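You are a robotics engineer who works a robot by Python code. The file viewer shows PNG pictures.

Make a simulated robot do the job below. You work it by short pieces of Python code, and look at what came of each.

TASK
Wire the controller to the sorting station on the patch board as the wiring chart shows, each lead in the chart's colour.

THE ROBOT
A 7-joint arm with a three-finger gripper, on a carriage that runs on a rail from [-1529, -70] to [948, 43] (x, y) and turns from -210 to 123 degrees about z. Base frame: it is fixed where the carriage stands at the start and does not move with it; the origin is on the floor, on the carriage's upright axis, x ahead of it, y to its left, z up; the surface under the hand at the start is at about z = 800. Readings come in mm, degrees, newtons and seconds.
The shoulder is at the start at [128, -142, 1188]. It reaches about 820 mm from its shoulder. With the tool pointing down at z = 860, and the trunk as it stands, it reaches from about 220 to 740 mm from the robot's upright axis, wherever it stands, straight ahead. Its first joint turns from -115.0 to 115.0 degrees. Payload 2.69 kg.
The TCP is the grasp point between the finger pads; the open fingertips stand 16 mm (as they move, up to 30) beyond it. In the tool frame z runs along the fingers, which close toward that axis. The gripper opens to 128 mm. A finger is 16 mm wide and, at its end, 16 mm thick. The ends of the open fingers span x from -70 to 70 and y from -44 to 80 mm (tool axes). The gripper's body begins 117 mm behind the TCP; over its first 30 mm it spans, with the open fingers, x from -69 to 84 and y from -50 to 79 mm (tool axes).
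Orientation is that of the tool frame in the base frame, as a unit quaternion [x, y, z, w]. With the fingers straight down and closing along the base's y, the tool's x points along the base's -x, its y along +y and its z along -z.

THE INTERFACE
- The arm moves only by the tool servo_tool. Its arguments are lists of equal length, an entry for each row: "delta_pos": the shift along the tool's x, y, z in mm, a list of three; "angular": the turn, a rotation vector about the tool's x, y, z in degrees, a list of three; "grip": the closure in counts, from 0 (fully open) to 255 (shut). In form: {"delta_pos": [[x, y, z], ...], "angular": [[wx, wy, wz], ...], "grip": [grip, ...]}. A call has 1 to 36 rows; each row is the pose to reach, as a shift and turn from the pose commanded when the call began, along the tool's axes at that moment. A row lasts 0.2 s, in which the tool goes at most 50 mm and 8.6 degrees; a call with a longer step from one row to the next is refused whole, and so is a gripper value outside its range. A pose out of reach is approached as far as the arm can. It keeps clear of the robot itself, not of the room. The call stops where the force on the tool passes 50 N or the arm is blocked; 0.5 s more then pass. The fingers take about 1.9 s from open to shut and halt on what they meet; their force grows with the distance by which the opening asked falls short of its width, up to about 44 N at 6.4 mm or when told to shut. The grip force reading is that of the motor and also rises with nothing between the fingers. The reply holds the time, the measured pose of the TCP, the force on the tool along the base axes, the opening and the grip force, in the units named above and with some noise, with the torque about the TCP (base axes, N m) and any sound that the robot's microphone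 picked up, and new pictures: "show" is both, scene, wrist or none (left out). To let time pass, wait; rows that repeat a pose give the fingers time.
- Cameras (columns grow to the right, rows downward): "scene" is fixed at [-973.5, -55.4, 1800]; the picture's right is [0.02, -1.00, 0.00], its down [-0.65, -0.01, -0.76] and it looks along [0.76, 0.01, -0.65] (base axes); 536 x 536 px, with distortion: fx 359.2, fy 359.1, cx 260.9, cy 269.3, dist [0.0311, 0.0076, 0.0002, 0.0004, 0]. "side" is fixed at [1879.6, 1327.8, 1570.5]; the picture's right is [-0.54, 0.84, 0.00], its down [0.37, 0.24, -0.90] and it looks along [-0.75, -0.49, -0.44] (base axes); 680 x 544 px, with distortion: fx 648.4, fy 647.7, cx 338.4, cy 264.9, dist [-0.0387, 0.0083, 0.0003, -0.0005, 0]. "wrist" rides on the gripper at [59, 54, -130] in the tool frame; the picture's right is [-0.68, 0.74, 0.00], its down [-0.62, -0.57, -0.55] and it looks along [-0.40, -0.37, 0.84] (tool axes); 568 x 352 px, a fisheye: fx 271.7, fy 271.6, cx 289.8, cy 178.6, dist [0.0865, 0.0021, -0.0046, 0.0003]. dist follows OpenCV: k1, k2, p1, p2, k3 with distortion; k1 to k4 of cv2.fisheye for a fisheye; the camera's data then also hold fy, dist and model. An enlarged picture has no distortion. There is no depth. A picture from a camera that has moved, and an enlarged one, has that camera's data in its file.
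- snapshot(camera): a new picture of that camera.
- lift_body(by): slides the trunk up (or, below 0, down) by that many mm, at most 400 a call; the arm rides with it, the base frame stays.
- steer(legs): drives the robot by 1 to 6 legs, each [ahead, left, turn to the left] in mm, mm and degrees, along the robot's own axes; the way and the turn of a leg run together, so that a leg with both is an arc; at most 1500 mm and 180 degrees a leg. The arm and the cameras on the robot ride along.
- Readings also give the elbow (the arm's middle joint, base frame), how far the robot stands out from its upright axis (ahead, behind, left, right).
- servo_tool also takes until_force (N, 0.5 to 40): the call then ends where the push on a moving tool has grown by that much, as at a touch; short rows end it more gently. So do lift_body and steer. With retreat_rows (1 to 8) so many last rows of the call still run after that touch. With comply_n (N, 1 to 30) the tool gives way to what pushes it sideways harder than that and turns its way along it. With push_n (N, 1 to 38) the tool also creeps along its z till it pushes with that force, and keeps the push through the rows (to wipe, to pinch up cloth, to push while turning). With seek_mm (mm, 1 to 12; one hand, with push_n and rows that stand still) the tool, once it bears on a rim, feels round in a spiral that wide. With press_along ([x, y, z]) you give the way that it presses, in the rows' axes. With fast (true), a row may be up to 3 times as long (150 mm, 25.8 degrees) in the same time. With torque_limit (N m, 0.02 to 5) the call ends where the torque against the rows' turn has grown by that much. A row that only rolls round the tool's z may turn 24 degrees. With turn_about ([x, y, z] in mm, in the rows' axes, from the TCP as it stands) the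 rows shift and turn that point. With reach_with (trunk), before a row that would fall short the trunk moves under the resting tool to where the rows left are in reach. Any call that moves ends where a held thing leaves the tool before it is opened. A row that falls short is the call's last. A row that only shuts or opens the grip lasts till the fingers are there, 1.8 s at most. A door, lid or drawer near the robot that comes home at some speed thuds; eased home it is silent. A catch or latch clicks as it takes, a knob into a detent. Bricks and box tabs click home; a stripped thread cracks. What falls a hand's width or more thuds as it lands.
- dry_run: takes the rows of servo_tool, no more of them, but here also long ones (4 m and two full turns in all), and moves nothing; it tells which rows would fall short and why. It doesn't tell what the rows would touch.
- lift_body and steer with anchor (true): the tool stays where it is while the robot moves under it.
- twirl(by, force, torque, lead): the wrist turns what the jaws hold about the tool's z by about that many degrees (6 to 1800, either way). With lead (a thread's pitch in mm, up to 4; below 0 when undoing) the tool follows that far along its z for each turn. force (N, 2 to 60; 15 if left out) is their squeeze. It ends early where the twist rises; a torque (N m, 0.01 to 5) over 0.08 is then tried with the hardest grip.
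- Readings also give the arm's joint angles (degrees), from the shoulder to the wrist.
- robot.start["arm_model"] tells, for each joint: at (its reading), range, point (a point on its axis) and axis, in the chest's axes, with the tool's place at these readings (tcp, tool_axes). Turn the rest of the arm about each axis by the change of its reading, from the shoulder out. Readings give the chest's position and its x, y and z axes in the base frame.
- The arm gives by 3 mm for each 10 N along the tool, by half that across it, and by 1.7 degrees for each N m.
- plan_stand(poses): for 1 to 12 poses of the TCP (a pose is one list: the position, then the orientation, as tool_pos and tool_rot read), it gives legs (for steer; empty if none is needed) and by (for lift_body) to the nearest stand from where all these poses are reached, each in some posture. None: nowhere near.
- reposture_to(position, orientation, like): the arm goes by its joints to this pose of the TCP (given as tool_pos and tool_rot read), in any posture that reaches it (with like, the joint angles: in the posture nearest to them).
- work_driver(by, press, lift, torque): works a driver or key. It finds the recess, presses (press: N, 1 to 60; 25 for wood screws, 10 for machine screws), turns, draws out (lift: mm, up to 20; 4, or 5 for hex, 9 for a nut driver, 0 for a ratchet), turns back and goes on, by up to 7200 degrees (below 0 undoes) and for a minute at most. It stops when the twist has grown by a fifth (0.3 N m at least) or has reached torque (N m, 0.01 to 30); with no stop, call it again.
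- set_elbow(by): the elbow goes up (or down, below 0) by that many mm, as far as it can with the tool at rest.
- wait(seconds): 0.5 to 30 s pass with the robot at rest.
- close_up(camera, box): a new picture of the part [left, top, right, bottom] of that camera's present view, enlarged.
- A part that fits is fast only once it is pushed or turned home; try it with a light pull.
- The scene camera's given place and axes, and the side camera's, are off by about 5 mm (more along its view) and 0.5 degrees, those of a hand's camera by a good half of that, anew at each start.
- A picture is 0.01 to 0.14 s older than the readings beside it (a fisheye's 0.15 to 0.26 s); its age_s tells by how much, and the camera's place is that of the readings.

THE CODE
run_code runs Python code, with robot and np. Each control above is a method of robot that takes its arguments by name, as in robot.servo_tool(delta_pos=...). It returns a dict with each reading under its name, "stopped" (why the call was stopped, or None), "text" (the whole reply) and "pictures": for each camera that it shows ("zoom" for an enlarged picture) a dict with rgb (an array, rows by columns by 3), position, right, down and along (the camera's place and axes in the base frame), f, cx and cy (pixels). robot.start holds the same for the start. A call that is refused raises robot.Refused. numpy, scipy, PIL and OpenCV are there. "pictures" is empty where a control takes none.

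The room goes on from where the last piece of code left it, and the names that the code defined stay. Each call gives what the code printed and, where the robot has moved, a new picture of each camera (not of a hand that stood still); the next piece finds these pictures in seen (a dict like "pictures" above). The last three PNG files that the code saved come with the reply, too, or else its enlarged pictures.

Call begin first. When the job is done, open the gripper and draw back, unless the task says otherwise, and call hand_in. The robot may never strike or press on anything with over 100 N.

Request:
begin()

```text
The code runs in /workdir/runs/start0.
clock: 0.0
tool_pos: [295.1, -310.1, 1133.3]
tool_rot: [0.0, 1.0, 0.0, 0.0]
wrist_force: [0.2, -0.2, 0.7]
ft_torque: [-0.01, 0.0, 0.01]
grip_width: 128.1
grip_force: 0.0
joint angles: [64.4, -19.3, -3.7, 123.1, -19.7, 71.3, -64.9]
elbow: [140.0, -152.5, 1498.2]
trunk travel left (down, up): [-825.0, 165.0]
robot x, y, heading: [1.2, 1.0, -0.1]
stands out: [1163.0, 1745.0, 222.0, 364.0]
chest position: [-0.7, -0.0, 1207.0]
chest axes: [[1.0, 0.0, 0.0], [0.0, 1.0, 0.0], [0.0, 0.0, 1.0]]
at 0 s; pictures: scene, wrist, side
```

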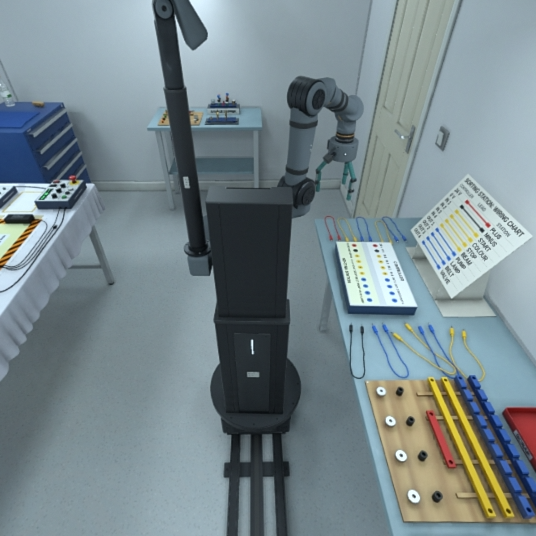

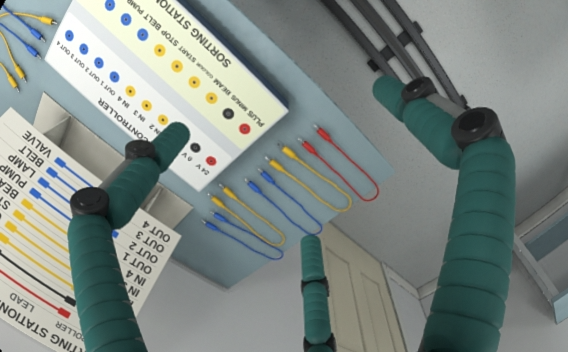

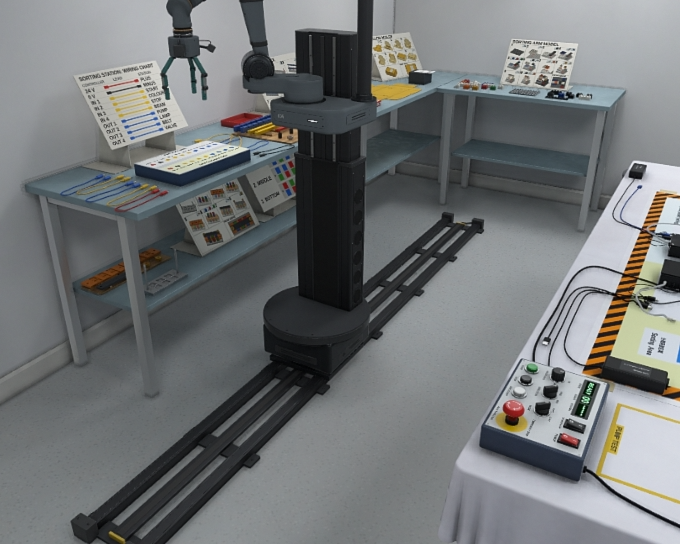

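```python
print(robot.start.keys())
print(robot.start['arm_model'])
for k,v in robot.start['pictures'].items():
    print(k,{a:b for a,b in v.items() if a!='rgb'})
r=robot.close_up(camera='side',box=[65,50,205,170])
r=robot.close_up(camera='scene',box=[400,165,536,305])
r=robot.close_up(camera='scene',box=[310,200,500,390])
```

```text
dict_keys(['stopped', 'text', 'clock', 'tool_pos', 'tool_rot', 'wrist_force', 'ft_torque', 'grip_width', 'grip_force', 'joint angles', 'elbow', 'trunk travel left (down, up)', 'robot x, y, heading', 'stands out', 'chest position', 'chest axes', 'pictures', 'arm_model'])
{'at': [64.44, -19.28, -3.73, 123.08, -19.75, 71.33, -64.91], 'range': [[-112.0, 112.0], [-135.0, 135.0], [-18.0, 155.0], [2.0, 147.0], [-164.0, 164.0], [-164.0, 164.0], [-172.0, 172.0]], 'point': [[60.0, 0.0, -100.0], [127.7, -141.6, -20.0], [127.7, -141.6, 0.0], [139.3, -153.2, 288.9], [197.3, -211.6, 282.9], [294.7, -309.5, 205.2], [294.7, -309.5, 135.2]], 'axis': [[0.0, 0.0, -1.0], [0.0, 0.0, -1.0], [0.7091, 0.7051, 0.0], [0.7091, 0.7051, 0.0], [0.6146, -0.6181, -0.4902], [0.7842, 0.3672, -0.5002], [-0.0001, 0.0, -1.0]], 'slides': [False, False, False, False, False, False, False], 'tcp': [294.7, -309.5, -74.8], 'tool_axes': [[-1.0, 0.0, 0.0001], [0.0, 1.0, 0.0], [-0.0001, 0.0, -1.0]]}
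scene {'position': array([-973.5,  -55.4, 1800. ]), 'right': array([ 0.018 , -0.9998,  0.    ]), 'down': array([-0.6515, -0.0118, -0.7586]), 'along': array([ 0.7584,  0.0137, -0.6516]), 'f': 359.2, 'cx': 260.9, 'cy': 269.3, 'fy': 359.1, 'dist': array([0.0311, 0.0076, 0.0002, 0.0004, 0.    ]), 'model': 'radial', 'age_s': 0.069}
wrist {'position': array([ 233.9, -254.7, 1263.9]), 'right': array([6.768e-01, 7.361e-01, 3.000e-04]), 'down': array([ 0.6158, -0.5665,  0.5477]), 'along': array([ 0.4033, -0.3705, -0.8367]), 'f': 271.7, 'cx': 289.8, 'cy': 178.6, 'fy': 271.6, 'dist': array([ 0.0865,  0.0021, -0.0046,  0.0003]), 'model': 'fisheye', 'age_s': 0.217}
side {'position': array([1879.6, 1327.8, 1570.5]), 'right': array([-0.544 ,  0.8391,  0.    ]), 'down': array([ 0.3673,  0.2381, -0.8991]), 'along': array([-0.7544, -0.4891, -0.4378]), 'f': 648.4, 'cx': 338.4, 'cy': 264.9, 'fy': 647.7, 'dist': array([-0.0387,  0.0083,  0.0003, -0.0005,  0.    ]), 'model': 'radial', 'age_s': 0.068}
at 0 s; pictures: 002_zoom.png, 003_zoom.png, 004_zoom.png
```

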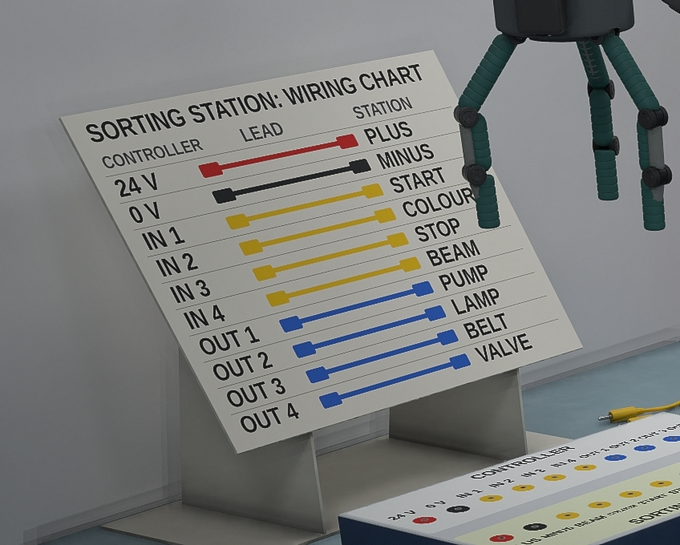

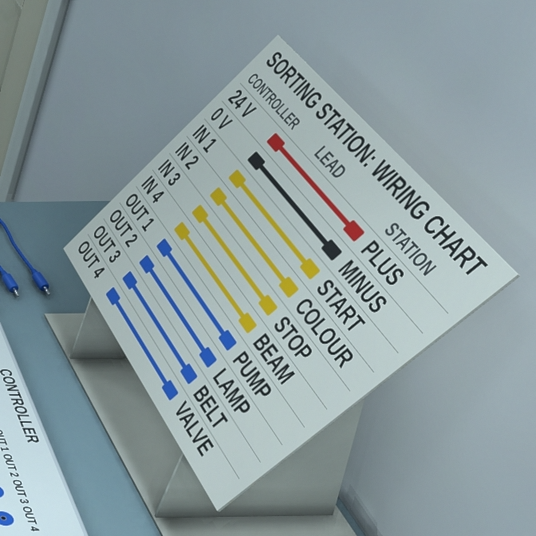

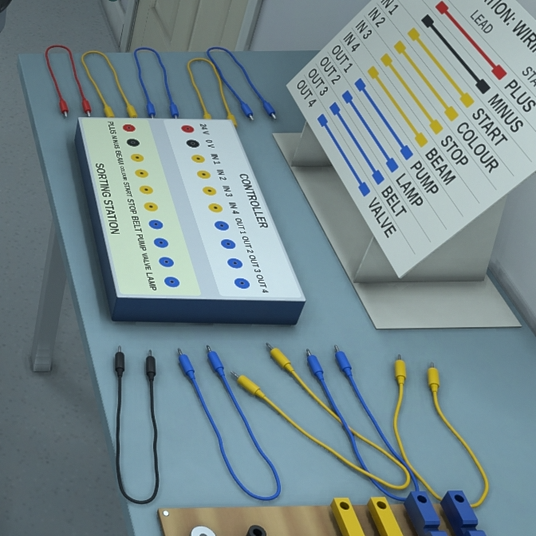

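```python
import time, cv2
from PIL import Image
from scipy.spatial.transform import Rotation as Rot
np.set_printoptions(precision=2,suppress=True,linewidth=150)
def camR(c): return np.array([c['right'],c['down'],c['along']],float)
def Kof(c): return np.array([[c['f'],0,c['cx']],[0,c.get('fy',c['f']),c['cy']],[0,0,1.]])
def ray(c,uv):
    uv=np.array(uv,float).reshape(-1,1,2); m=c.get('model')
    if m=='fisheye': n=cv2.fisheye.undistortPoints(uv,Kof(c),np.array(c['dist'],float))
    elif m=='radial': n=cv2.undistortPoints(uv,Kof(c),np.array(c['dist'],float))
    else: n=cv2.undistortPoints(uv,Kof(c),None)
    n=n.reshape(-1,2); d=np.c_[n,np.ones(len(n))]@camR(c)
    d/=np.linalg.norm(d,axis=1)[:,None]
    return d[0] if len(d)==1 else d
def proj(c,P):
    P=np.array(P,float).reshape(-1,3); q=(P-np.array(c['position']))@camR(c).T; m=c.get('model')
    if m=='fisheye': u,_=cv2.fisheye.projectPoints(q.reshape(-1,1,3),np.zeros(3),np.zeros(3),Kof(c),np.array(c['dist'],float))
    else: u,_=cv2.projectPoints(q,np.zeros(3),np.zeros(3),Kof(c),np.array(c['dist'],float) if m=='radial' else None)
    u=u.reshape(-1,2); return u[0] if len(u)==1 else u
def onz(c,uv,z):
    d=ray(c,uv); p=np.array(c['position'])
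    return p+d*((z-p[2])/d[...,2])[...,None]
def tri(obs):
    A=np.zeros((3,3));b=np.zeros(3);L=[]
    for c,uv in obs:
        d=ray(c,uv);M=np.eye(3)-np.outer(d,d);A+=M;b+=M@np.array(c['position']);L.append((M,np.array(c['position'])))
    p=np.linalg.solve(A,b); return p,[round(float(np.linalg.norm(M@(p-o))),2) for M,o in L]
S=robot.start['pictures']
r=robot.close_up(camera='wrist',box=[30,0,310,200]); z1=r['pictures']['zoom']; print({a:b for a,b in z1.items() if a!='rgb'},z1['rgb'].shape)
r=robot.close_up(camera='wrist',box=[190,110,390,270]); z2=r['pictures']['zoom']
r=robot.close_up(camera='side',box=[40,120,290,230]); z3=r['pictures']['zoom']
print(tri([(S['wrist'],(246,129)),(S['scene'],(355.6,245.5))]))
print(onz(S['scene'],[(317,218),(351,328),(363,329),(338,241),(393,242),(417,307),(350,306)],800))
```

```text
{'position': array([ 233.9, -254.7, 1263.9]), 'right': array([0.68, 0.74, 0.  ]), 'down': array([ 0.62, -0.57,  0.55]), 'along': array([ 0.4 , -0.37, -0.84]), 'f': 364.9, 'cx': 537.3, 'cy': 449.8, 'age_s': 0.217} (568, 568, 3)
(array([ 316.47, -443.1 ,  833.67]), [10.57, 10.57])
[[ 598.41 -314.    800.  ]
 [-126.32 -362.67  800.  ]
 [-129.99 -404.51  800.  ]
 [ 400.88 -392.56  800.  ]
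 [ 396.96 -646.63  800.  ]
 [ -17.86 -628.85  800.  ]
 [ -18.06 -377.6   800.  ]]
at 0 s; pictures: 005_zoom.png, 006_zoom.png, 007_zoom.png
```

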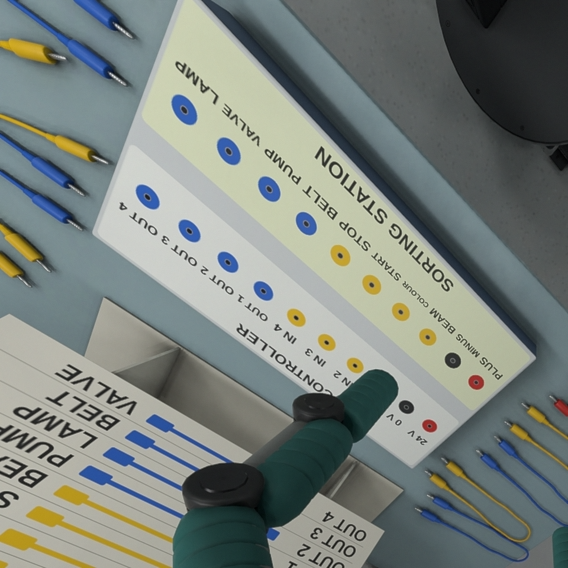

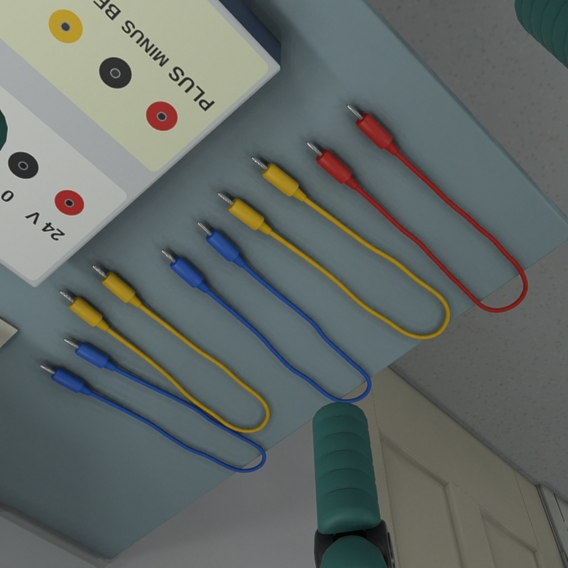

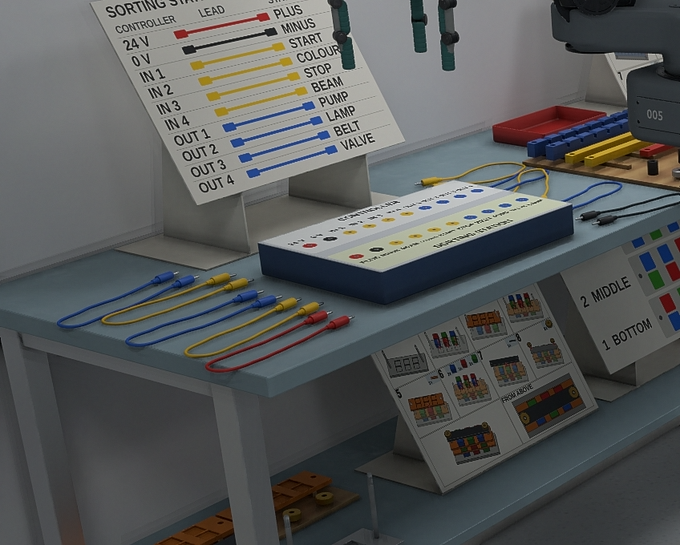

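```python
rs=[robot.wait(seconds=0.5) for i in range(6)]
for r in rs: print(r['tool_pos'],r['tool_rot'],r['wrist_force'],r['clock'])
print(rs[-1]['text'])
def grip(g,n=1):
    return robot.servo_tool(delta_pos=[[0,0,0]]*n,angular=[[0,0,0]]*n,grip=[g]*n)
ims=[];ims2=[]
for g in [100,180,215,235,255]:
    r=grip(g,2); print(g,r['grip_width'],r['grip_force'],r['clock'])
    if g in(180,215,255):
        ims.append(robot.close_up(camera='side',box=[140,25,230,115])['pictures']['zoom']['rgb'])
        ims2.append(robot.close_up(camera='wrist',box=[220,100,360,240])['pictures']['zoom']['rgb'])
Image.fromarray(np.hstack(ims)).save('a.png');Image.fromarray(np.hstack(ims2)).save('b.png')
print(r['text'])
```

```text
[295.2, -310.1, 1133.3] [0.0, 1.0, 0.0, 0.0] [0.3, -0.7, -0.2] 0.5
[295.1, -310.1, 1133.3] [0.0, 1.0, 0.0, 0.0] [0.6, 0.2, 0.1] 1.0
[295.1, -310.1, 1133.3] [0.0, 1.0, 0.0, 0.0] [-0.6, 0.9, -0.5] 1.5
[295.2, -310.1, 1133.3] [0.0, 1.0, 0.0, 0.0] [0.1, 0.4, 0.6] 2.0
[295.1, -310.1, 1133.3] [0.0, 1.0, 0.0, 0.0] [0.7, -0.6, 1.4] 2.5
[295.2, -310.1, 1133.3] [0.0, 1.0, 0.0, 0.0] [-0.3, -0.9, 0.5] 3.1
clock: 3.1
tool_pos: [295.2, -310.1, 1133.3]
tool_rot: [0.0, 1.0, 0.0, 0.0]
wrist_force: [-0.3, -0.9, 0.5]
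mean force: [-0.31, 0.16, 0.11]
ft_torque: [-0.02, -0.01, 0.02]
grip_width: 128.1
grip_force: 0.2
joint angles: [64.4, -19.3, -3.7, 123.1, -19.8, 71.3, -64.9]
elbow: [140.0, -152.5, 1498.2]
trunk travel left (down, up): [-825.0, 165.0]
robot x, y, heading: [1.2, 1.0, -0.1]
stands out: [1163.0, 1745.0, 222.0, 364.0]
chest position: [-0.7, -0.0, 1207.0]
chest axes: [[1.0, 0.0, 0.0], [0.0, 1.0, 0.0], [0.0, 0.0, 1.0]]
100 77.8 0.1 4.2
180 37.6 0.5 5.4
215 19.5 0.0 6.4
235 9.1 0.2 7.2
255 2.4 31.3 8.0
clock: 8.0
tool_pos: [295.2, -310.1, 1133.3]
tool_rot: [0.0, 1.0, 0.0, 0.0]
wrist_force: [0.2, -0.1, 0.3]
mean force: [-0.56, 0.26, 0.06]
ft_torque: [0.0, 0.01, -0.01]
grip_width: 2.4
grip_force: 31.3
joint angles: [64.4, -19.3, -3.7, 123.1, -19.8, 71.3, -64.9]
elbow: [140.0, -152.5, 1498.2]
joints allow a turn about the tool's z of: [260.0, -120.0]
trunk travel left (down, up): [-825.0, 165.0]
robot x, y, heading: [1.2, 1.0, -0.1]
stands out: [1163.0, 1745.0, 222.0, 364.0]
chest position: [-0.7, -0.0, 1207.0]
chest axes: [[1.0, 0.0, 0.0], [0.0, 1.0, 0.0], [0.0, 0.0, 1.0]]
at 8 s; pictures: scene, wrist, side, b.png
```

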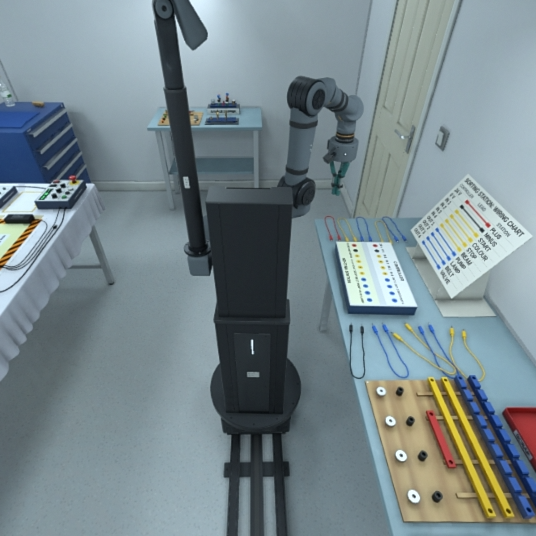

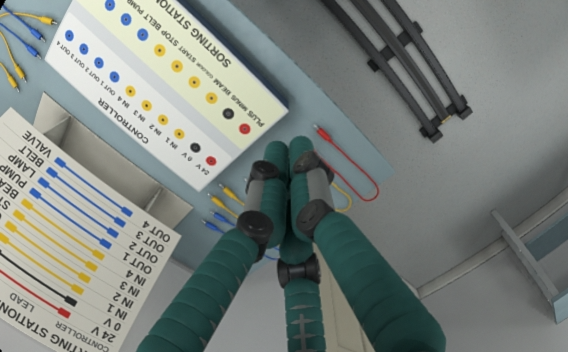

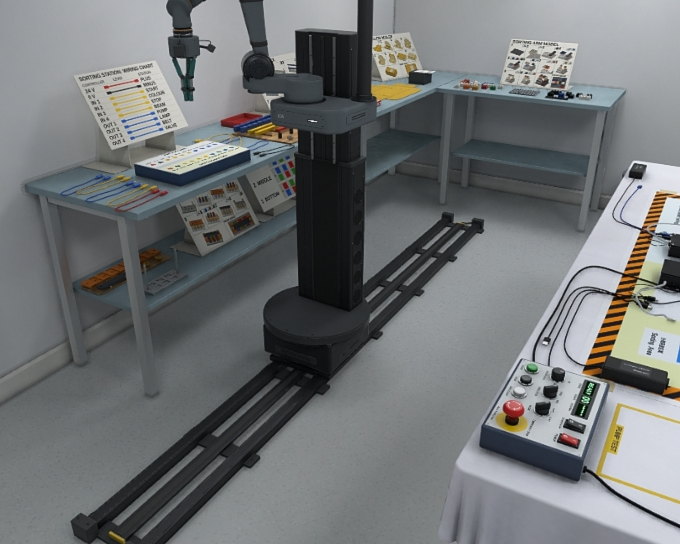

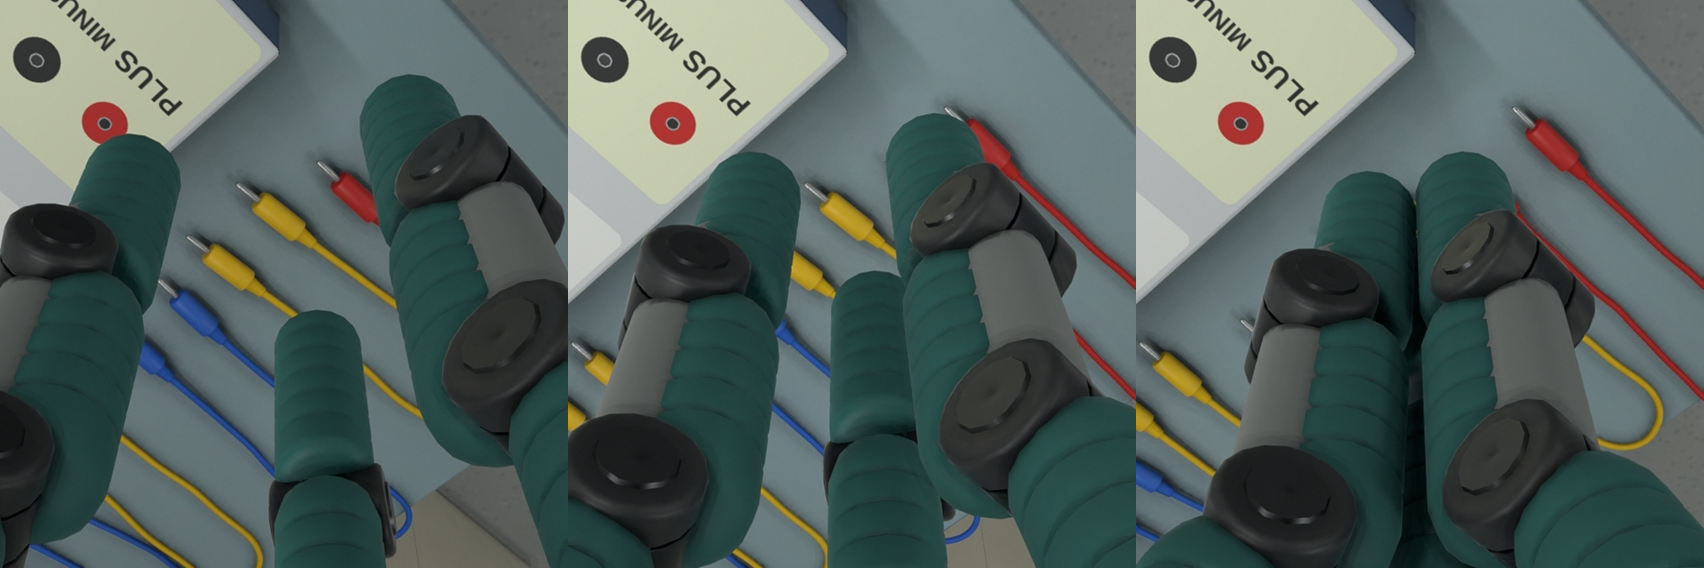

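View /workdir/runs/start0/a.png

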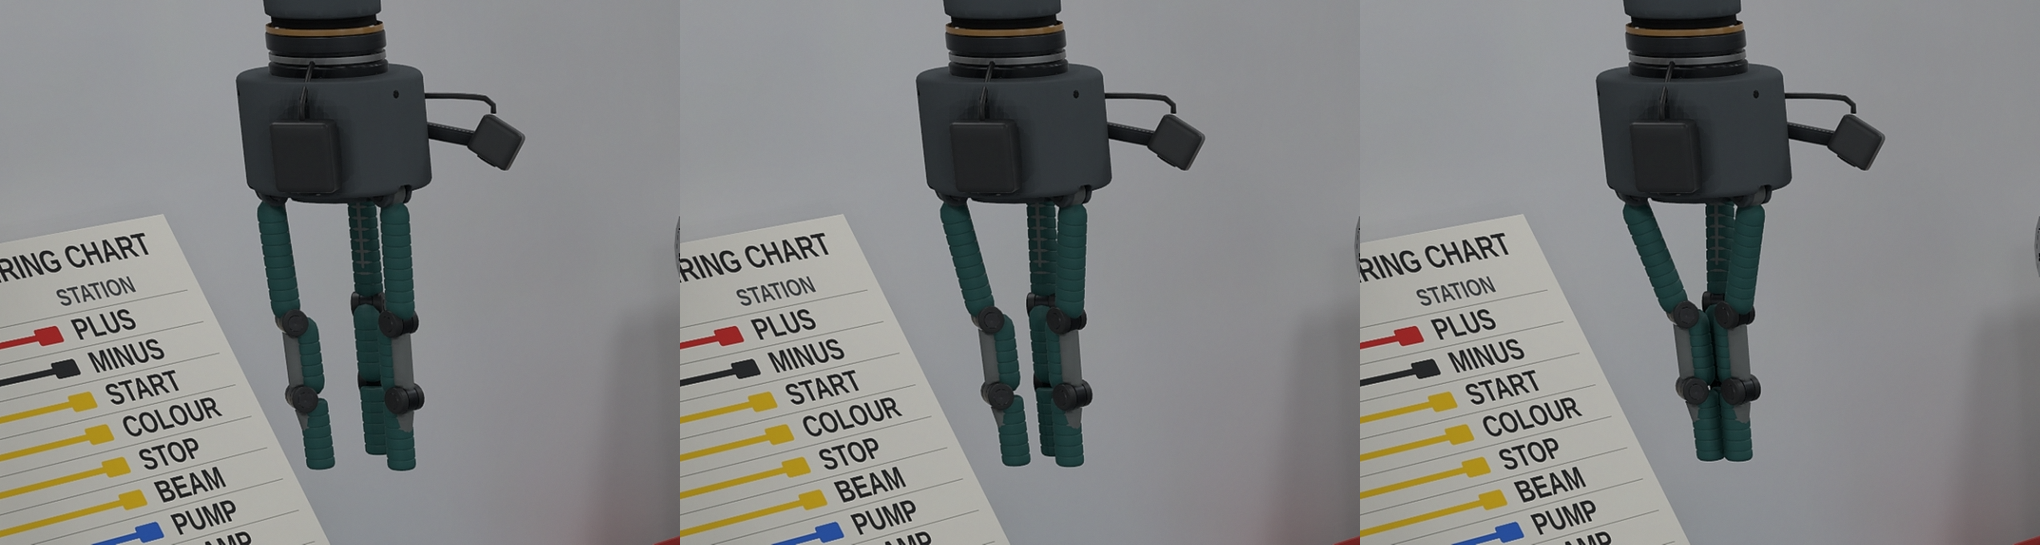

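```python
ST={'g':0,'r':None}
def upd(r):
    ST['r']=r; ST['p']=np.array(r['tool_pos'],float); ST['R']=Rot.from_quat(r['tool_rot']); return r
def brief(r=None):
    r=r or ST['r']; print('pos',r['tool_pos'],'F',r.get('mean force',r['wrist_force']),'w',r['grip_width'],'gf',r['grip_force'],'q',r['joint angles'],'stop',r['stopped'])
def W2G(w): return int(round(np.interp(w,[0,9.1,19.5,37.6,77.8,128],[255,235,215,180,100,0])))
def setgrip(g,n=1):
    ST['g']=g; return upd(robot.servo_tool(delta_pos=[[0,0,0]]*n,angular=[[0,0,0]]*n,grip=[g]*n))
def rows_for(poses):
    p0,R0=ST['p'],ST['R']
    return [R0.inv().apply(p-p0).tolist() for p,R in poses],[np.degrees((R0.inv()*R).as_rotvec()).tolist() for p,R in poses]
def interp(p0,R0,p1,R1,v=30,w=6,piv=None,nmin=1):
    piv=np.zeros(3) if piv is None else np.array(piv,float)
    rv=(R0.inv()*R1).as_rotvec(); a0=p0+R0.apply(piv);a1=p1+R1.apply(piv)
    n=int(max(nmin,np.ceil((np.linalg.norm(a1-a0)+np.linalg.norm(rv)*np.linalg.norm(piv))/v),np.ceil(np.degrees(np.linalg.norm(rv))/w)))
    out=[]
    for i in range(1,n+1):
        t=i/n;R=R0*Rot.from_rotvec(rv*t); out.append((a0+(a1-a0)*t-R.apply(piv),R))
    return out
def run(poses,**kw):
    while poses:
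        ch,poses=poses[:36],poses[36:]
        d,a=rows_for(ch); r=upd(robot.servo_tool(delta_pos=d,angular=a,grip=[ST['g']]*len(d),**kw))
        if r['stopped']: print('STOPPED',r['stopped']); break
    return r
def goto(p,R=None,v=30,w=6,piv=None,**kw):
    R=ST['R'] if R is None else R; p=np.array(p,float)
    r=run(interp(ST['p'],ST['R'],p,R,v,w,piv),**kw)
    e=np.linalg.norm(ST['p']-p); ea=np.degrees((ST['R'].inv()*R).magnitude())
    if (e>2.5 or ea>1.5) and not r['stopped']: print('SHORT',round(e,1),round(ea,1),[l for l in r['text'].split('\n') if 'short' in l or 'reach' in l])
    return r
def rel(d,**kw): return goto(ST['p']+np.array(d,float),**kw)
RD=Rot.from_quat([0,1,0,0])
def Rz(a): return Rot.from_euler('z',a,degrees=True)
setgrip(0)
r=upd(robot.steer(legs=[[150,7,-45],[0,0,-45]],anchor=True)); print(r['text'])
```

```text
clock: 23.6
tool_pos: [296.8, -308.3, 1133.5]
tool_rot: [-0.003, 1.0, -0.001, 0.0]
wrist_force: [0.3, -0.1, 0.3]
ft_torque: [0.01, 0.02, 0.03]
grip_width: 128.0
grip_force: 0.0
joint angles: [3.9, -64.7, -11.4, 130.7, -19.9, 71.3, -49.4]
elbow: [106.1, -200.0, 1496.5]
trunk travel left (down, up): [-825.0, 165.0]
robot x, y, heading: [135.1, 4.0, -90.0]
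stands out: [373.0, 218.0, 1029.0, 1880.0]
chest position: [134.6, 5.2, 1207.0]
chest axes: [[-0.0023, -1.0, -0.0001], [1.0, -0.0023, -0.0003], [0.0003, -0.0001, 1.0]]
at 24 s; pictures: scene, wrist, side
```

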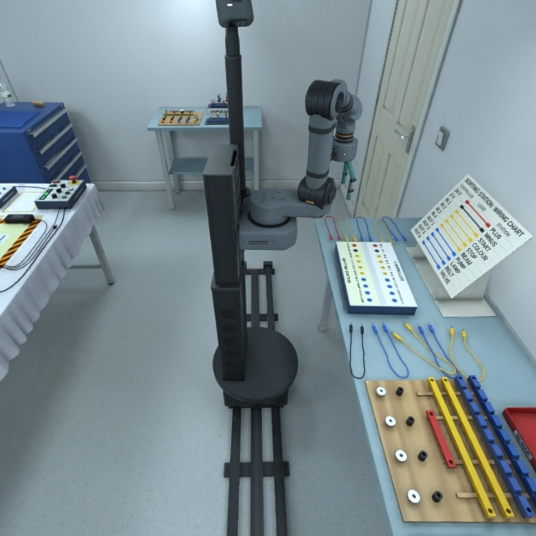

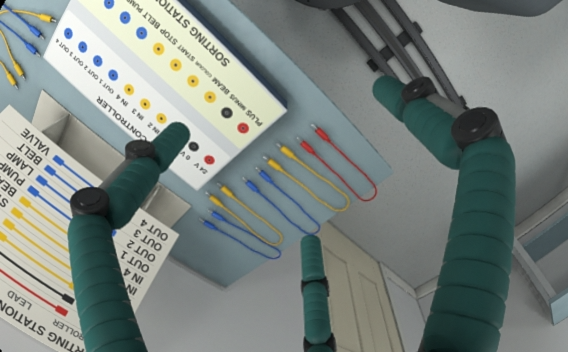

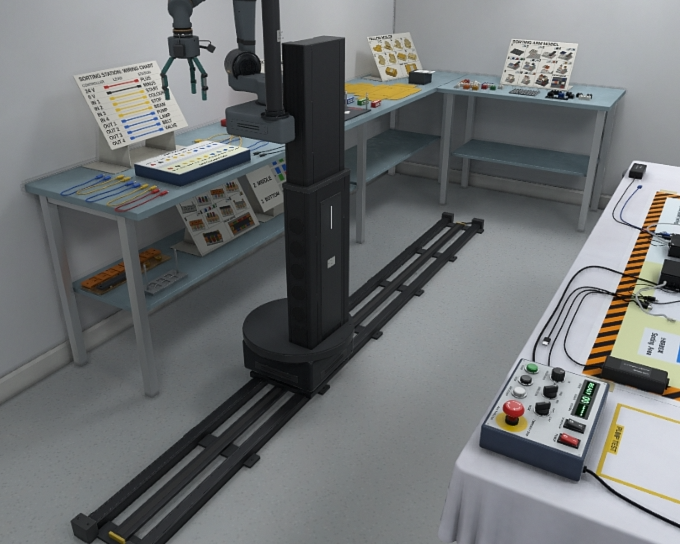

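```python
st_uv=[(476,381),(452,360),(427,336),(400,311),(371,284),(340,255),(306,223),(269,189),(229,151),(184,109)]
ct_uv=[(429,426),(406,407),(147,196),(189,231),(228,262),(263,291),(296,317),(326,342)]
for z in (835,845): print(onz(z1,[st_uv[0],st_uv[-1],ct_uv[0],ct_uv[2]],z))
goto([220,-480,1000],RD); brief()
def snap(c='wrist'):
    r=robot.snapshot(camera=c); return r['pictures'][c]
def zoom(box,c='wrist'):
    return robot.close_up(camera=c,box=[float(b) for b in box])['pictures']['zoom']
robot.wait(seconds=0.5)
c=snap(); 
z=zoom([100,0,450,350]); Image.fromarray(z['rgb']).save('a.png')
print({a:b for a,b in z.items() if a!='rgb'})
```

```text
[[ 313.06 -431.43  835.  ]
 [ -29.17 -430.94  835.  ]
 [ 313.66 -526.06  835.  ]
 [ -29.83 -523.68  835.  ]]
[[ 311.22 -427.31  845.  ]
 [ -23.03 -426.83  845.  ]
 [ 311.8  -519.73  845.  ]
 [ -23.68 -517.4   845.  ]]
pos [221.6, -480.2, 998.4] F [-0.5, 0.0, -0.7] w 128.0 gf 0.1 q [22.7, -50.3, 26.4, 119.3, -10.2, 40.0, -73.0] stop None
{'position': array([ 161. , -425.7, 1128.4]), 'right': array([ 0.68,  0.74, -0.  ]), 'down': array([ 0.61, -0.56,  0.55]), 'along': array([ 0.4 , -0.37, -0.83]), 'f': 339.1, 'cx': 314.0, 'cy': 291.3, 'age_s': 0.232}
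at 26 s; pictures: scene, wrist, side, a.png
```

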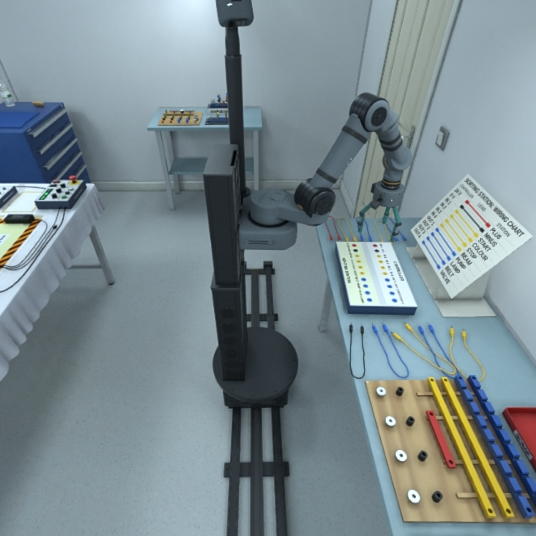

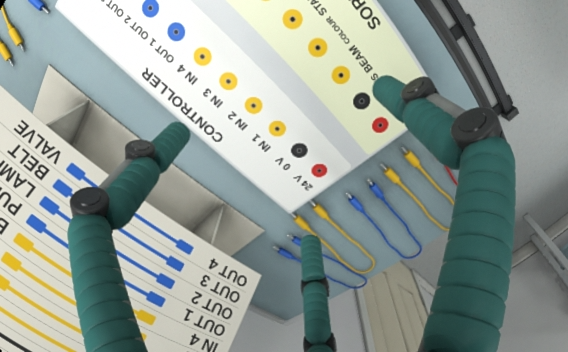

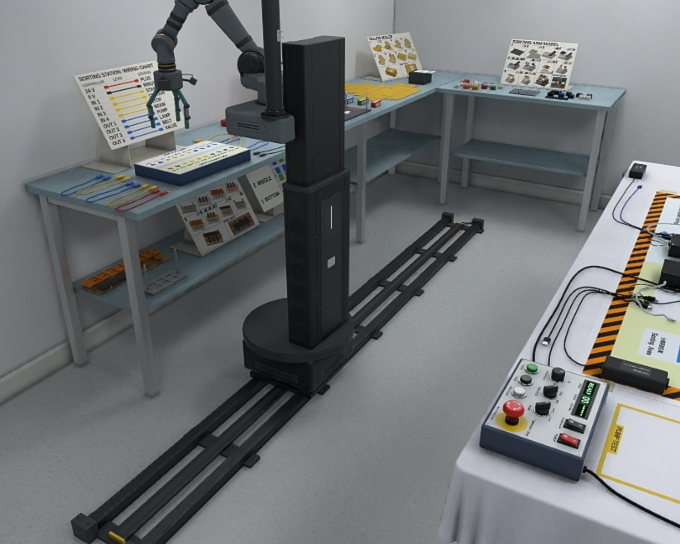

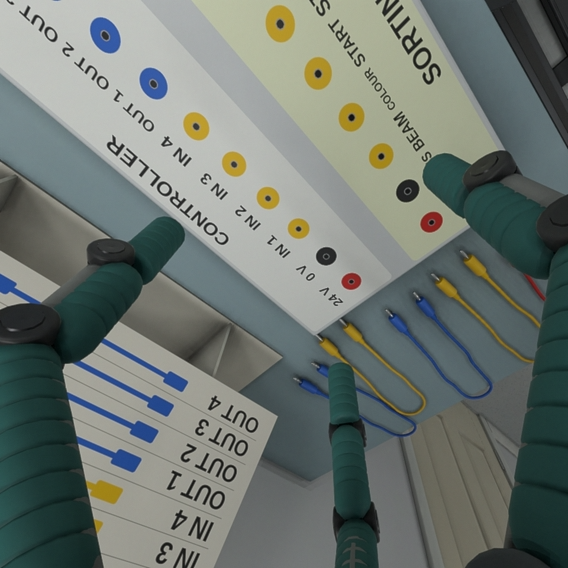

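```python
for a,b in [((73,76),(470,174)),((155,62),(531,235)),((186,124),(454,298)),((112,149),(411,228))]:
    print(tri([(S['side'],a),(S['scene'],b)]))
print(tri([(z1,(476,381)),(z,(431,222))]),tri([(z1,(429,426)),(z,(351,281))]),tri([(z1,(263,291)),(z,(153,83))]))
def ortho(c,x0,x1,y0,y1,zz,s):
    xs=np.arange(x0,x1,s); ys=np.arange(y1,y0,-s); X,Y=np.meshgrid(xs,ys)
    uv=proj(c,np.c_[X.ravel(),Y.ravel(),np.full(X.size,zz)]).astype(np.float32).reshape(*X.shape,2)
    return cv2.remap(c['rgb'],uv[...,0],uv[...,1],cv2.INTER_LINEAR),xs,ys
def zoom_at(c,P,half_mm,cam='wrist',minpx=40):
    u=proj(c,P); d=np.linalg.norm(np.array(P)-c['position']); h=max(half_mm/d*c['f']*1.15,minpx/2)
    H,W=c['rgb'].shape[:2]
    if (np.array(P)-c['position'])@c['along']<0 or not(0<u[0]<W and 0<u[1]<H): return None
    return zoom([max(0,u[0]-h),max(0,u[1]-h),min(W,u[0]+h),min(H,u[1]+h)],cam)
def find_disc(zc,P,h=19,s=0.15):
    im,xs,ys=ortho(zc,P[0]-h,P[0]+h,P[1]-h,P[1]+h,P[2],s)
    g=cv2.GaussianBlur(im.min(axis=2).astype(np.float32),(0,0),1.0)
    bg=np.percentile(g,85); fg=np.percentile(g,12)
    m=(g<(bg+fg)/2).astype(np.uint8)
    cs,_=cv2.findContours(m,cv2.RETR_EXTERNAL,cv2.CHAIN_APPROX_NONE)
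    best=None
    for k in cs:
        if len(k)<100: continue
        k=k[:,0].astype(float); A=np.c_[2*k,np.ones(len(k))]; sol=np.linalg.lstsq(A,(k**2).sum(1),rcond=None)[0]
        rr=np.sqrt(sol[2]+sol[0]**2+sol[1]**2); res=np.std(np.linalg.norm(k-sol[:2],axis=1))*s
        if 8<rr*s<12.5 and res<0.25: best=(np.array([xs[0]+sol[0]*s,ys[0]-sol[1]*s,P[2]]),rr*s,res)
    return best
t=time.time()
zc=zoom_at(c,[312,-428,843],22); print(find_disc(zc,[312,-428,843]),time.time()-t)
Image.fromarray(zc['rgb']).save('a.png')
```

```text
(array([ 352.83, -841.55, 1158.1 ]), [2.22, 2.22])
(array([ -57.09, -849.19, 1156.58]), [4.36, 4.36])
(array([ -69.64, -710.78,  903.49]), [1.09, 1.09])
(array([ 351.03, -683.98,  904.12]), [5.47, 5.47])
(array([ 311.4 , -426.71,  848.48]), [1.08, 1.08]) (array([ 310.76, -516.07,  850.9 ]), [0.08, 0.08]) (array([  90.76, -515.07,  850.66]), [0.38, 0.38])
(array([ 315.56, -427.3 ,  843.  ]), np.float64(9.710266622638299), np.float64(0.044321166142242414)) 1.6364705562591553
at 26 s; pictures: a.png
```

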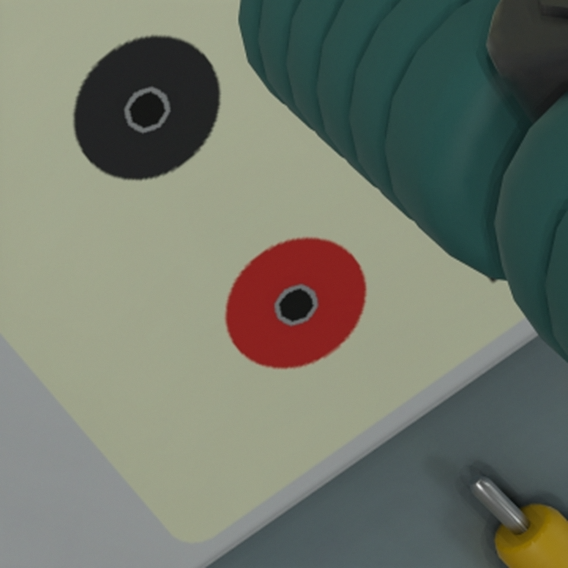

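```python
CN=['24V','0V','IN1','IN2','IN3','IN4','OUT1','OUT2','OUT3','OUT4']
SN=['PLUS','MINUS','BEAM','COLOUR','START','STOP','BELT','PUMP','VALVE','LAMP']
SK={}
for i in range(10):
    SK[CN[i]]=np.array([311-36.7*i,-516+0.2*i,850.]); SK[SN[i]]=np.array([311-36.7*i,-426+0.2*i,850.])
# nominal mount, from the pictures' own data
MR0=None
def mount(c,r):
    R=Rot.from_quat(r['tool_rot']); return R.inv().apply(np.array(c['position'])-np.array(r['tool_pos'])), R.inv()*Rot.from_matrix(camR(c).T)
OBS=[];MT=[]
def survey(names):
    r=upd(robot.wait(seconds=0.5)); c=snap(); MT.append(mount(c,r)); n=0
    for k in names:
        zc=zoom_at(c,SK[k],20)
        if zc is None: continue
        f=find_disc(zc,SK[k])
        if f is None: continue
        d=camR(zc)@(f[0]-zc['position']); d/=np.linalg.norm(d)
        OBS.append(dict(k=k,view=len(MT)-1,d=d,pos=np.array(zc['position']),R=Rot.from_matrix(camR(zc).T),P=f[0],tp=ST['p'].copy(),tR=ST['R'])); n+=1
    print(n,'seen',ST['p'],ST['r']['joint angles'])
nm=['24V','PLUS','IN2','COLOUR','OUT1','BELT','OUT4','LAMP']
survey(nm)
goto([100,-470,980],RD); survey(nm)
goto([150,-480,980],Rz(-70)*RD); survey(nm)
goto([200,-470,980],Rz(-150)*RD); survey(nm)
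goto([100,-470,970],Rz(-190)*RD); survey(nm)
for o in OBS: print(o['view'],o['k'],o['P'])
```

```text
5 seen [ 221.8 -479.9  998.8] [22.7, -50.5, 26.2, 119.6, -10.3, 39.6, -72.5]
SHORT 3.1 0.2 []
7 seen [  97.2 -470.4  979. ] [36.3, -47.3, 26.3, 126.7, -8.0, 31.1, -86.9]
6 seen [ 150.3 -481.1  981.9] [23.3, -39.1, 25.7, 126.7, -8.3, 32.4, -12.7]
SHORT 2.5 0.1 []
6 seen [ 201.9 -468.6  979.6] [8.3, -27.5, 23.5, 132.4, -7.0, 27.7, 72.1]
6 seen [  98.1 -470.1  969.1] [14.7, -15.7, 24.7, 135.0, -5.5, 23.6, 94.6]
0 24V [ 311.48 -516.72  850.  ]
0 PLUS [ 311.65 -427.53  850.  ]
0 IN2 [ 201.34 -516.2   850.  ]
0 COLOUR [ 201.65 -427.07  850.  ]
0 OUT1 [  91.38 -515.69  850.  ]
1 24V [ 312.   -516.88  850.  ]
1 PLUS [ 312.11 -427.42  850.  ]
1 IN2 [ 201.63 -516.51  850.  ]
1 COLOUR [ 201.79 -427.1   850.  ]
1 OUT1 [  91.29 -516.18  850.  ]
1 BELT [  91.53 -426.76  850.  ]
1 OUT4 [ -18.92 -515.81  850.  ]
2 IN2 [ 195.89 -517.36  850.  ]
2 COLOUR [ 196.04 -428.34  850.  ]
2 OUT1 [  85.99 -517.26  850.  ]
2 BELT [  86.16 -428.21  850.  ]
2 OUT4 [ -23.95 -517.16  850.  ]
2 LAMP [ -23.76 -428.05  850.  ]
3 IN2 [ 192.93 -512.36  850.  ]
3 COLOUR [ 193.24 -423.44  850.  ]
3 OUT1 [  82.94 -511.98  850.  ]
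3 BELT [  83.24 -422.91  850.  ]
3 OUT4 [ -27.21 -511.57  850.  ]
3 LAMP [ -27.   -422.39  850.  ]
4 PLUS [ 304.03 -422.01  850.  ]
4 COLOUR [ 193.99 -421.85  850.  ]
4 OUT1 [  83.9  -510.94  850.  ]
4 BELT [  83.91 -421.71  850.  ]
4 OUT4 [ -25.98 -510.81  850.  ]
4 LAMP [ -26.07 -421.57  850.  ]
at 38 s; pictures: scene, wrist, side, 077_zoom.png, 078_zoom.png, 079_zoom.png
```

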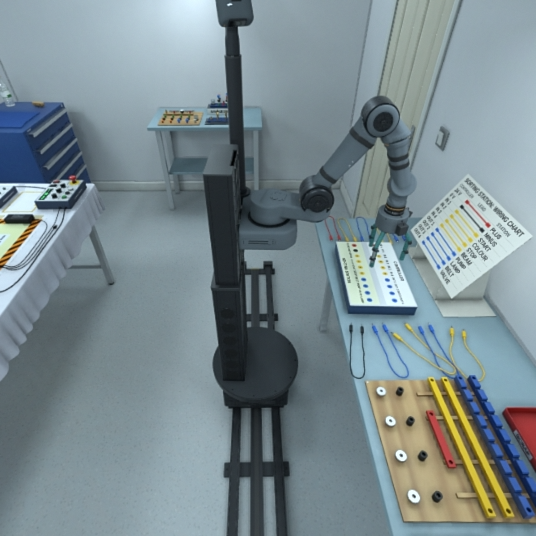

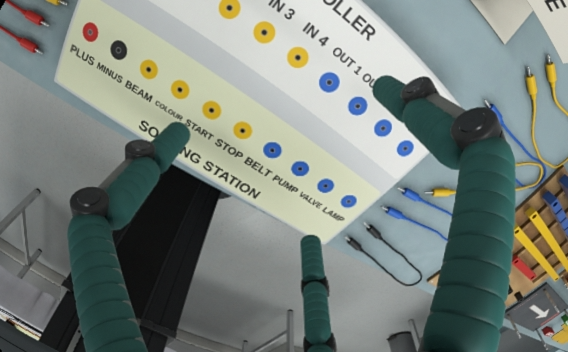

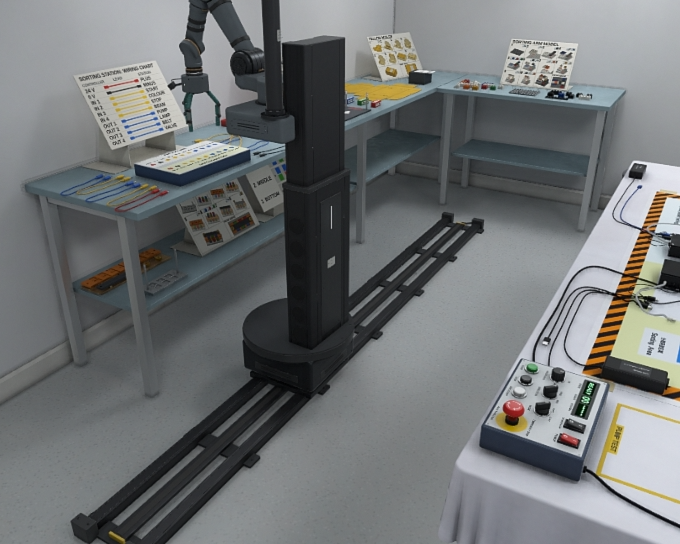

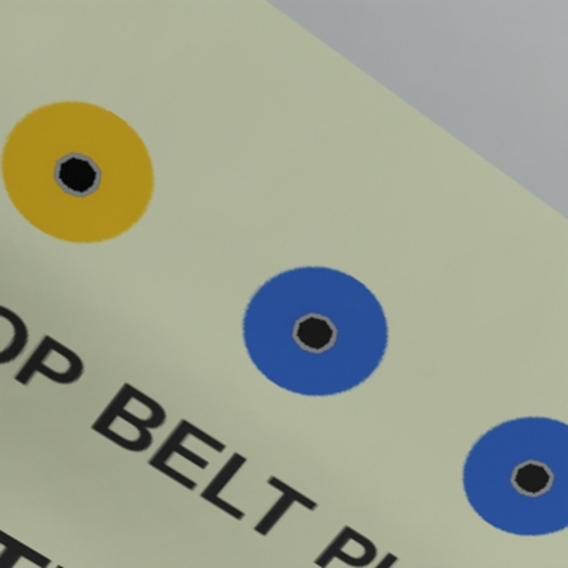

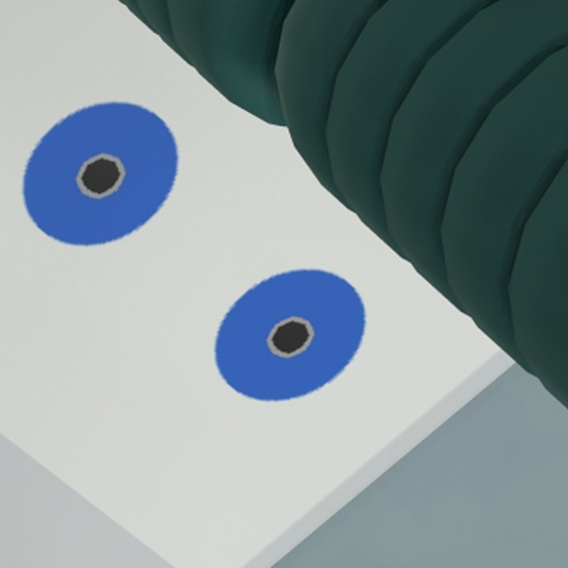

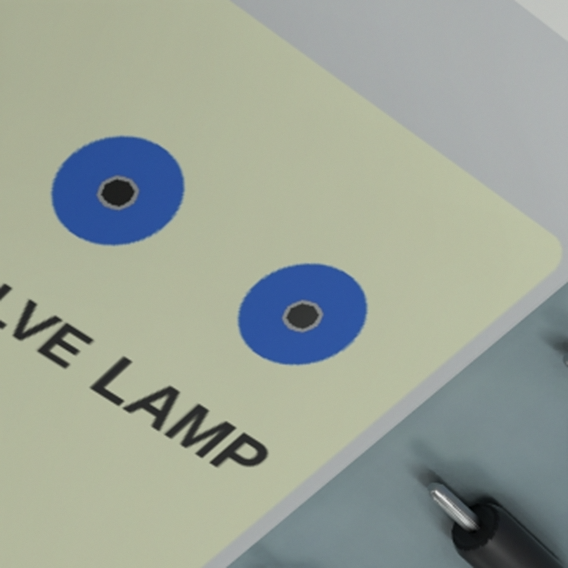

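```python
def Rx(a): return Rot.from_euler('x',a,degrees=True)
def Ry(a): return Rot.from_euler('y',a,degrees=True)
goto([150,-470,980],Ry(35)*Rz(-130)*RD); survey(nm)
goto([150,-470,980],Ry(-35)*Rz(-130)*RD); survey(nm)
goto([150,-490,980],Rx(-30)*Rz(-60)*RD); survey(nm)
from scipy.optimize import least_squares
def skpos(b,k):
    i=CN.index(k) if k in CN else SN.index(k); j=1 if k in CN else 0
    return b[:3]+Rot.from_rotvec(b[3:6]*1e-3).apply([-b[6]*i,-b[7]*j,0])
def res(x):
    out=[]
    for o in OBS:
        Rc=o['R']*Rot.from_rotvec(x[3:6]*1e-3); pc=o['pos']+o['R'].apply(x[:3])
        v=Rc.inv().apply(skpos(x[6:],o['k'])-pc); out+=list(v-o['d']*(v@o['d']))
    return np.array(out)
s=least_squares(res,np.r_[np.zeros(6),307,-425,850,0,0,0,36.7,89]); print(s.x,np.std(s.fun))
e=s.fun.reshape(-1,3)
for v in range(len(MT)): 
    ii=[i for i,o in enumerate(OBS) if o['view']==v]; print(v,np.mean([OBS[i]['R'].apply(e[i]) for i in ii],0),np.abs(e[ii]).max())
print(np.sqrt(np.diag(np.linalg.inv(s.jac.T@s.jac)))*np.std(s.fun))
print([m[0] for m in MT])
Image.new('RGB',(8,8)).save('n.png')
```

```text
SHORT 3.2 0.2 []
4 seen [ 152.4 -468.8  981.4] [-6.1, -25.9, 36.1, 125.2, -56.2, 55.0, 93.8]
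6 seen [ 148.5 -470.2  979.4] [41.6, -33.7, 36.2, 125.6, 46.8, 48.1, -34.5]
5 seen [ 149.  -490.6  979.7] [47.5, -81.6, 24.0, 143.9, 57.2, -23.9, -42.7]
[  -0.96   -2.57   -3.6     2.64    2.48   -2.26  307.8  -424.06  850.89   -0.54   -2.81    0.76   36.79   89.5 ] 0.3889602849805932
0 [-0.12  0.    0.01] 0.2267796150857606
1 [-0.48 -0.2  -0.18] 0.6836934400896304
2 [ 0.04 -0.38  0.09] 0.605904498835379
3 [-0.1  -0.6   0.03] 0.770487481593662
4 [0.21 0.58 0.1 ] 0.730278974156036
5 [-0.44  0.5   0.59] 0.790399613788054
6 [ 0.05 -0.12 -0.03] 0.30573479755514654
7 [ 0.91  0.51 -0.45] 1.1716051801053027
[0.46 0.47 0.3  1.43 1.48 0.94 0.28 0.18 0.39 2.5  1.08 0.91 0.06 0.18]
[array([  60.7 ,   53.94, -129.71]), array([  59.  ,   54.14, -131.41]), array([  60.1 ,   54.62, -130.84]), array([  58.69,   52.74, -130.63]), array([  60.04,   55.49, -130.51]), array([  57.73,   54.55, -129.65]), array([  58.8 ,   54.23, -131.56]), array([  58.63,   53.13, -130.44])]
at 49 s; pictures: scene, wrist, side, n.png
```

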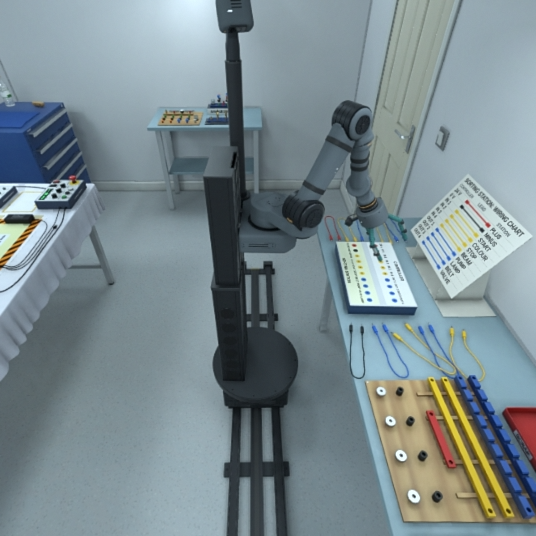

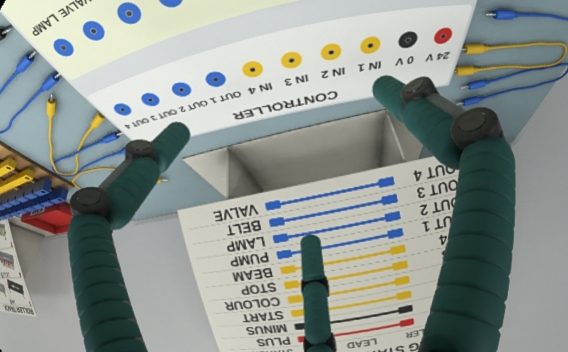

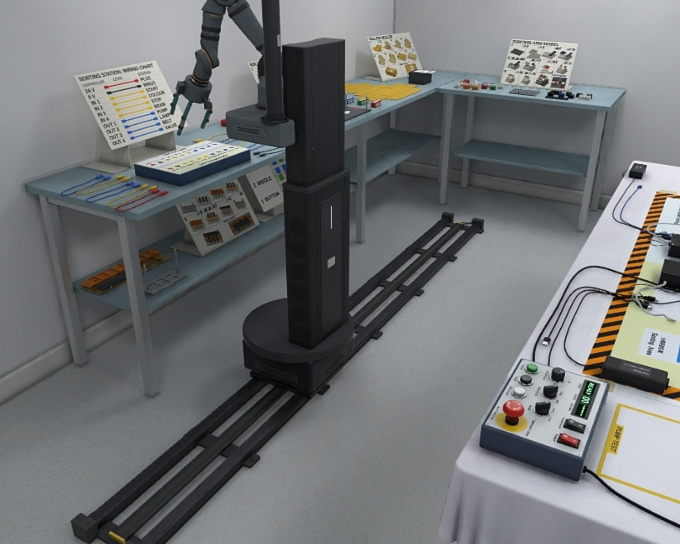

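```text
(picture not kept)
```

```python
X1=s.x.copy()
mp=np.mean([m[0] for m in MT],0); mR=Rot.concatenate([m[1] for m in MT]).mean()
print(mp,mR.as_matrix().T,[np.degrees((mR.inv()*m[1]).as_rotvec()) for m in MT])
def res2(x):
    out=[]
    for o in OBS:
        R0=o['R']; p0=o['tp']+o['tR'].apply(mp)
        Rc=R0*Rot.from_rotvec(x[3:6]*1e-3); pc=p0+R0.apply(x[:3])
        v=Rc.inv().apply(skpos(x[6:],o['k'])-pc); out+=list(v-o['d']*(v@o['d']))
    return np.array(out)
s2=least_squares(res2,X1); print(s2.x,np.std(s2.fun))
for i in range(4):
    r=robot.wait(seconds=0.5); r2=robot.snapshot(camera='wrist'); print(r['tool_pos'],r2.get('tool_pos'),r2['pictures']['wrist']['position'],r2['pictures']['wrist']['along'])
print(r2['text'])
Image.new('RGB',(8,8)).save('n.png')
```

```text
[  59.21   54.11 -130.59] [[-0.68  0.74 -0.  ]
 [-0.62 -0.57 -0.55]
 [-0.4  -0.37  0.84]] [array([-0.15, -0.08,  0.04]), array([-0.02, -0.02,  0.03]), array([0.15, 0.  , 0.04]), array([-0.05,  0.04,  0.09]), array([-0.  , -0.02, -0.09]), array([ 0.17,  0.03, -0.15]), array([-0.07,  0.05, -0.03]), array([-0.04, -0.01,  0.06])]
[  -0.42   -3.49   -5.85    1.09   -0.49    1.72  311.09 -423.65  848.18    0.29   -2.57   -3.51   37.39   90.91] 0.3305073703950707
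[149.1, -490.5, 979.6] None [ 165.9 -358.6 1054.5] [-0.12 -0.88 -0.46]
[149.1, -490.5, 979.6] None [ 165.9 -358.6 1054.5] [-0.12 -0.88 -0.46]
[149.1, -490.5, 979.6] None [ 165.9 -358.6 1054.5] [-0.12 -0.88 -0.46]
[149.0, -490.5, 979.6] None [ 165.9 -358.6 1054.5] [-0.12 -0.88 -0.46]
taken
at 51 s; pictures: scene, wrist, side, n.png
```

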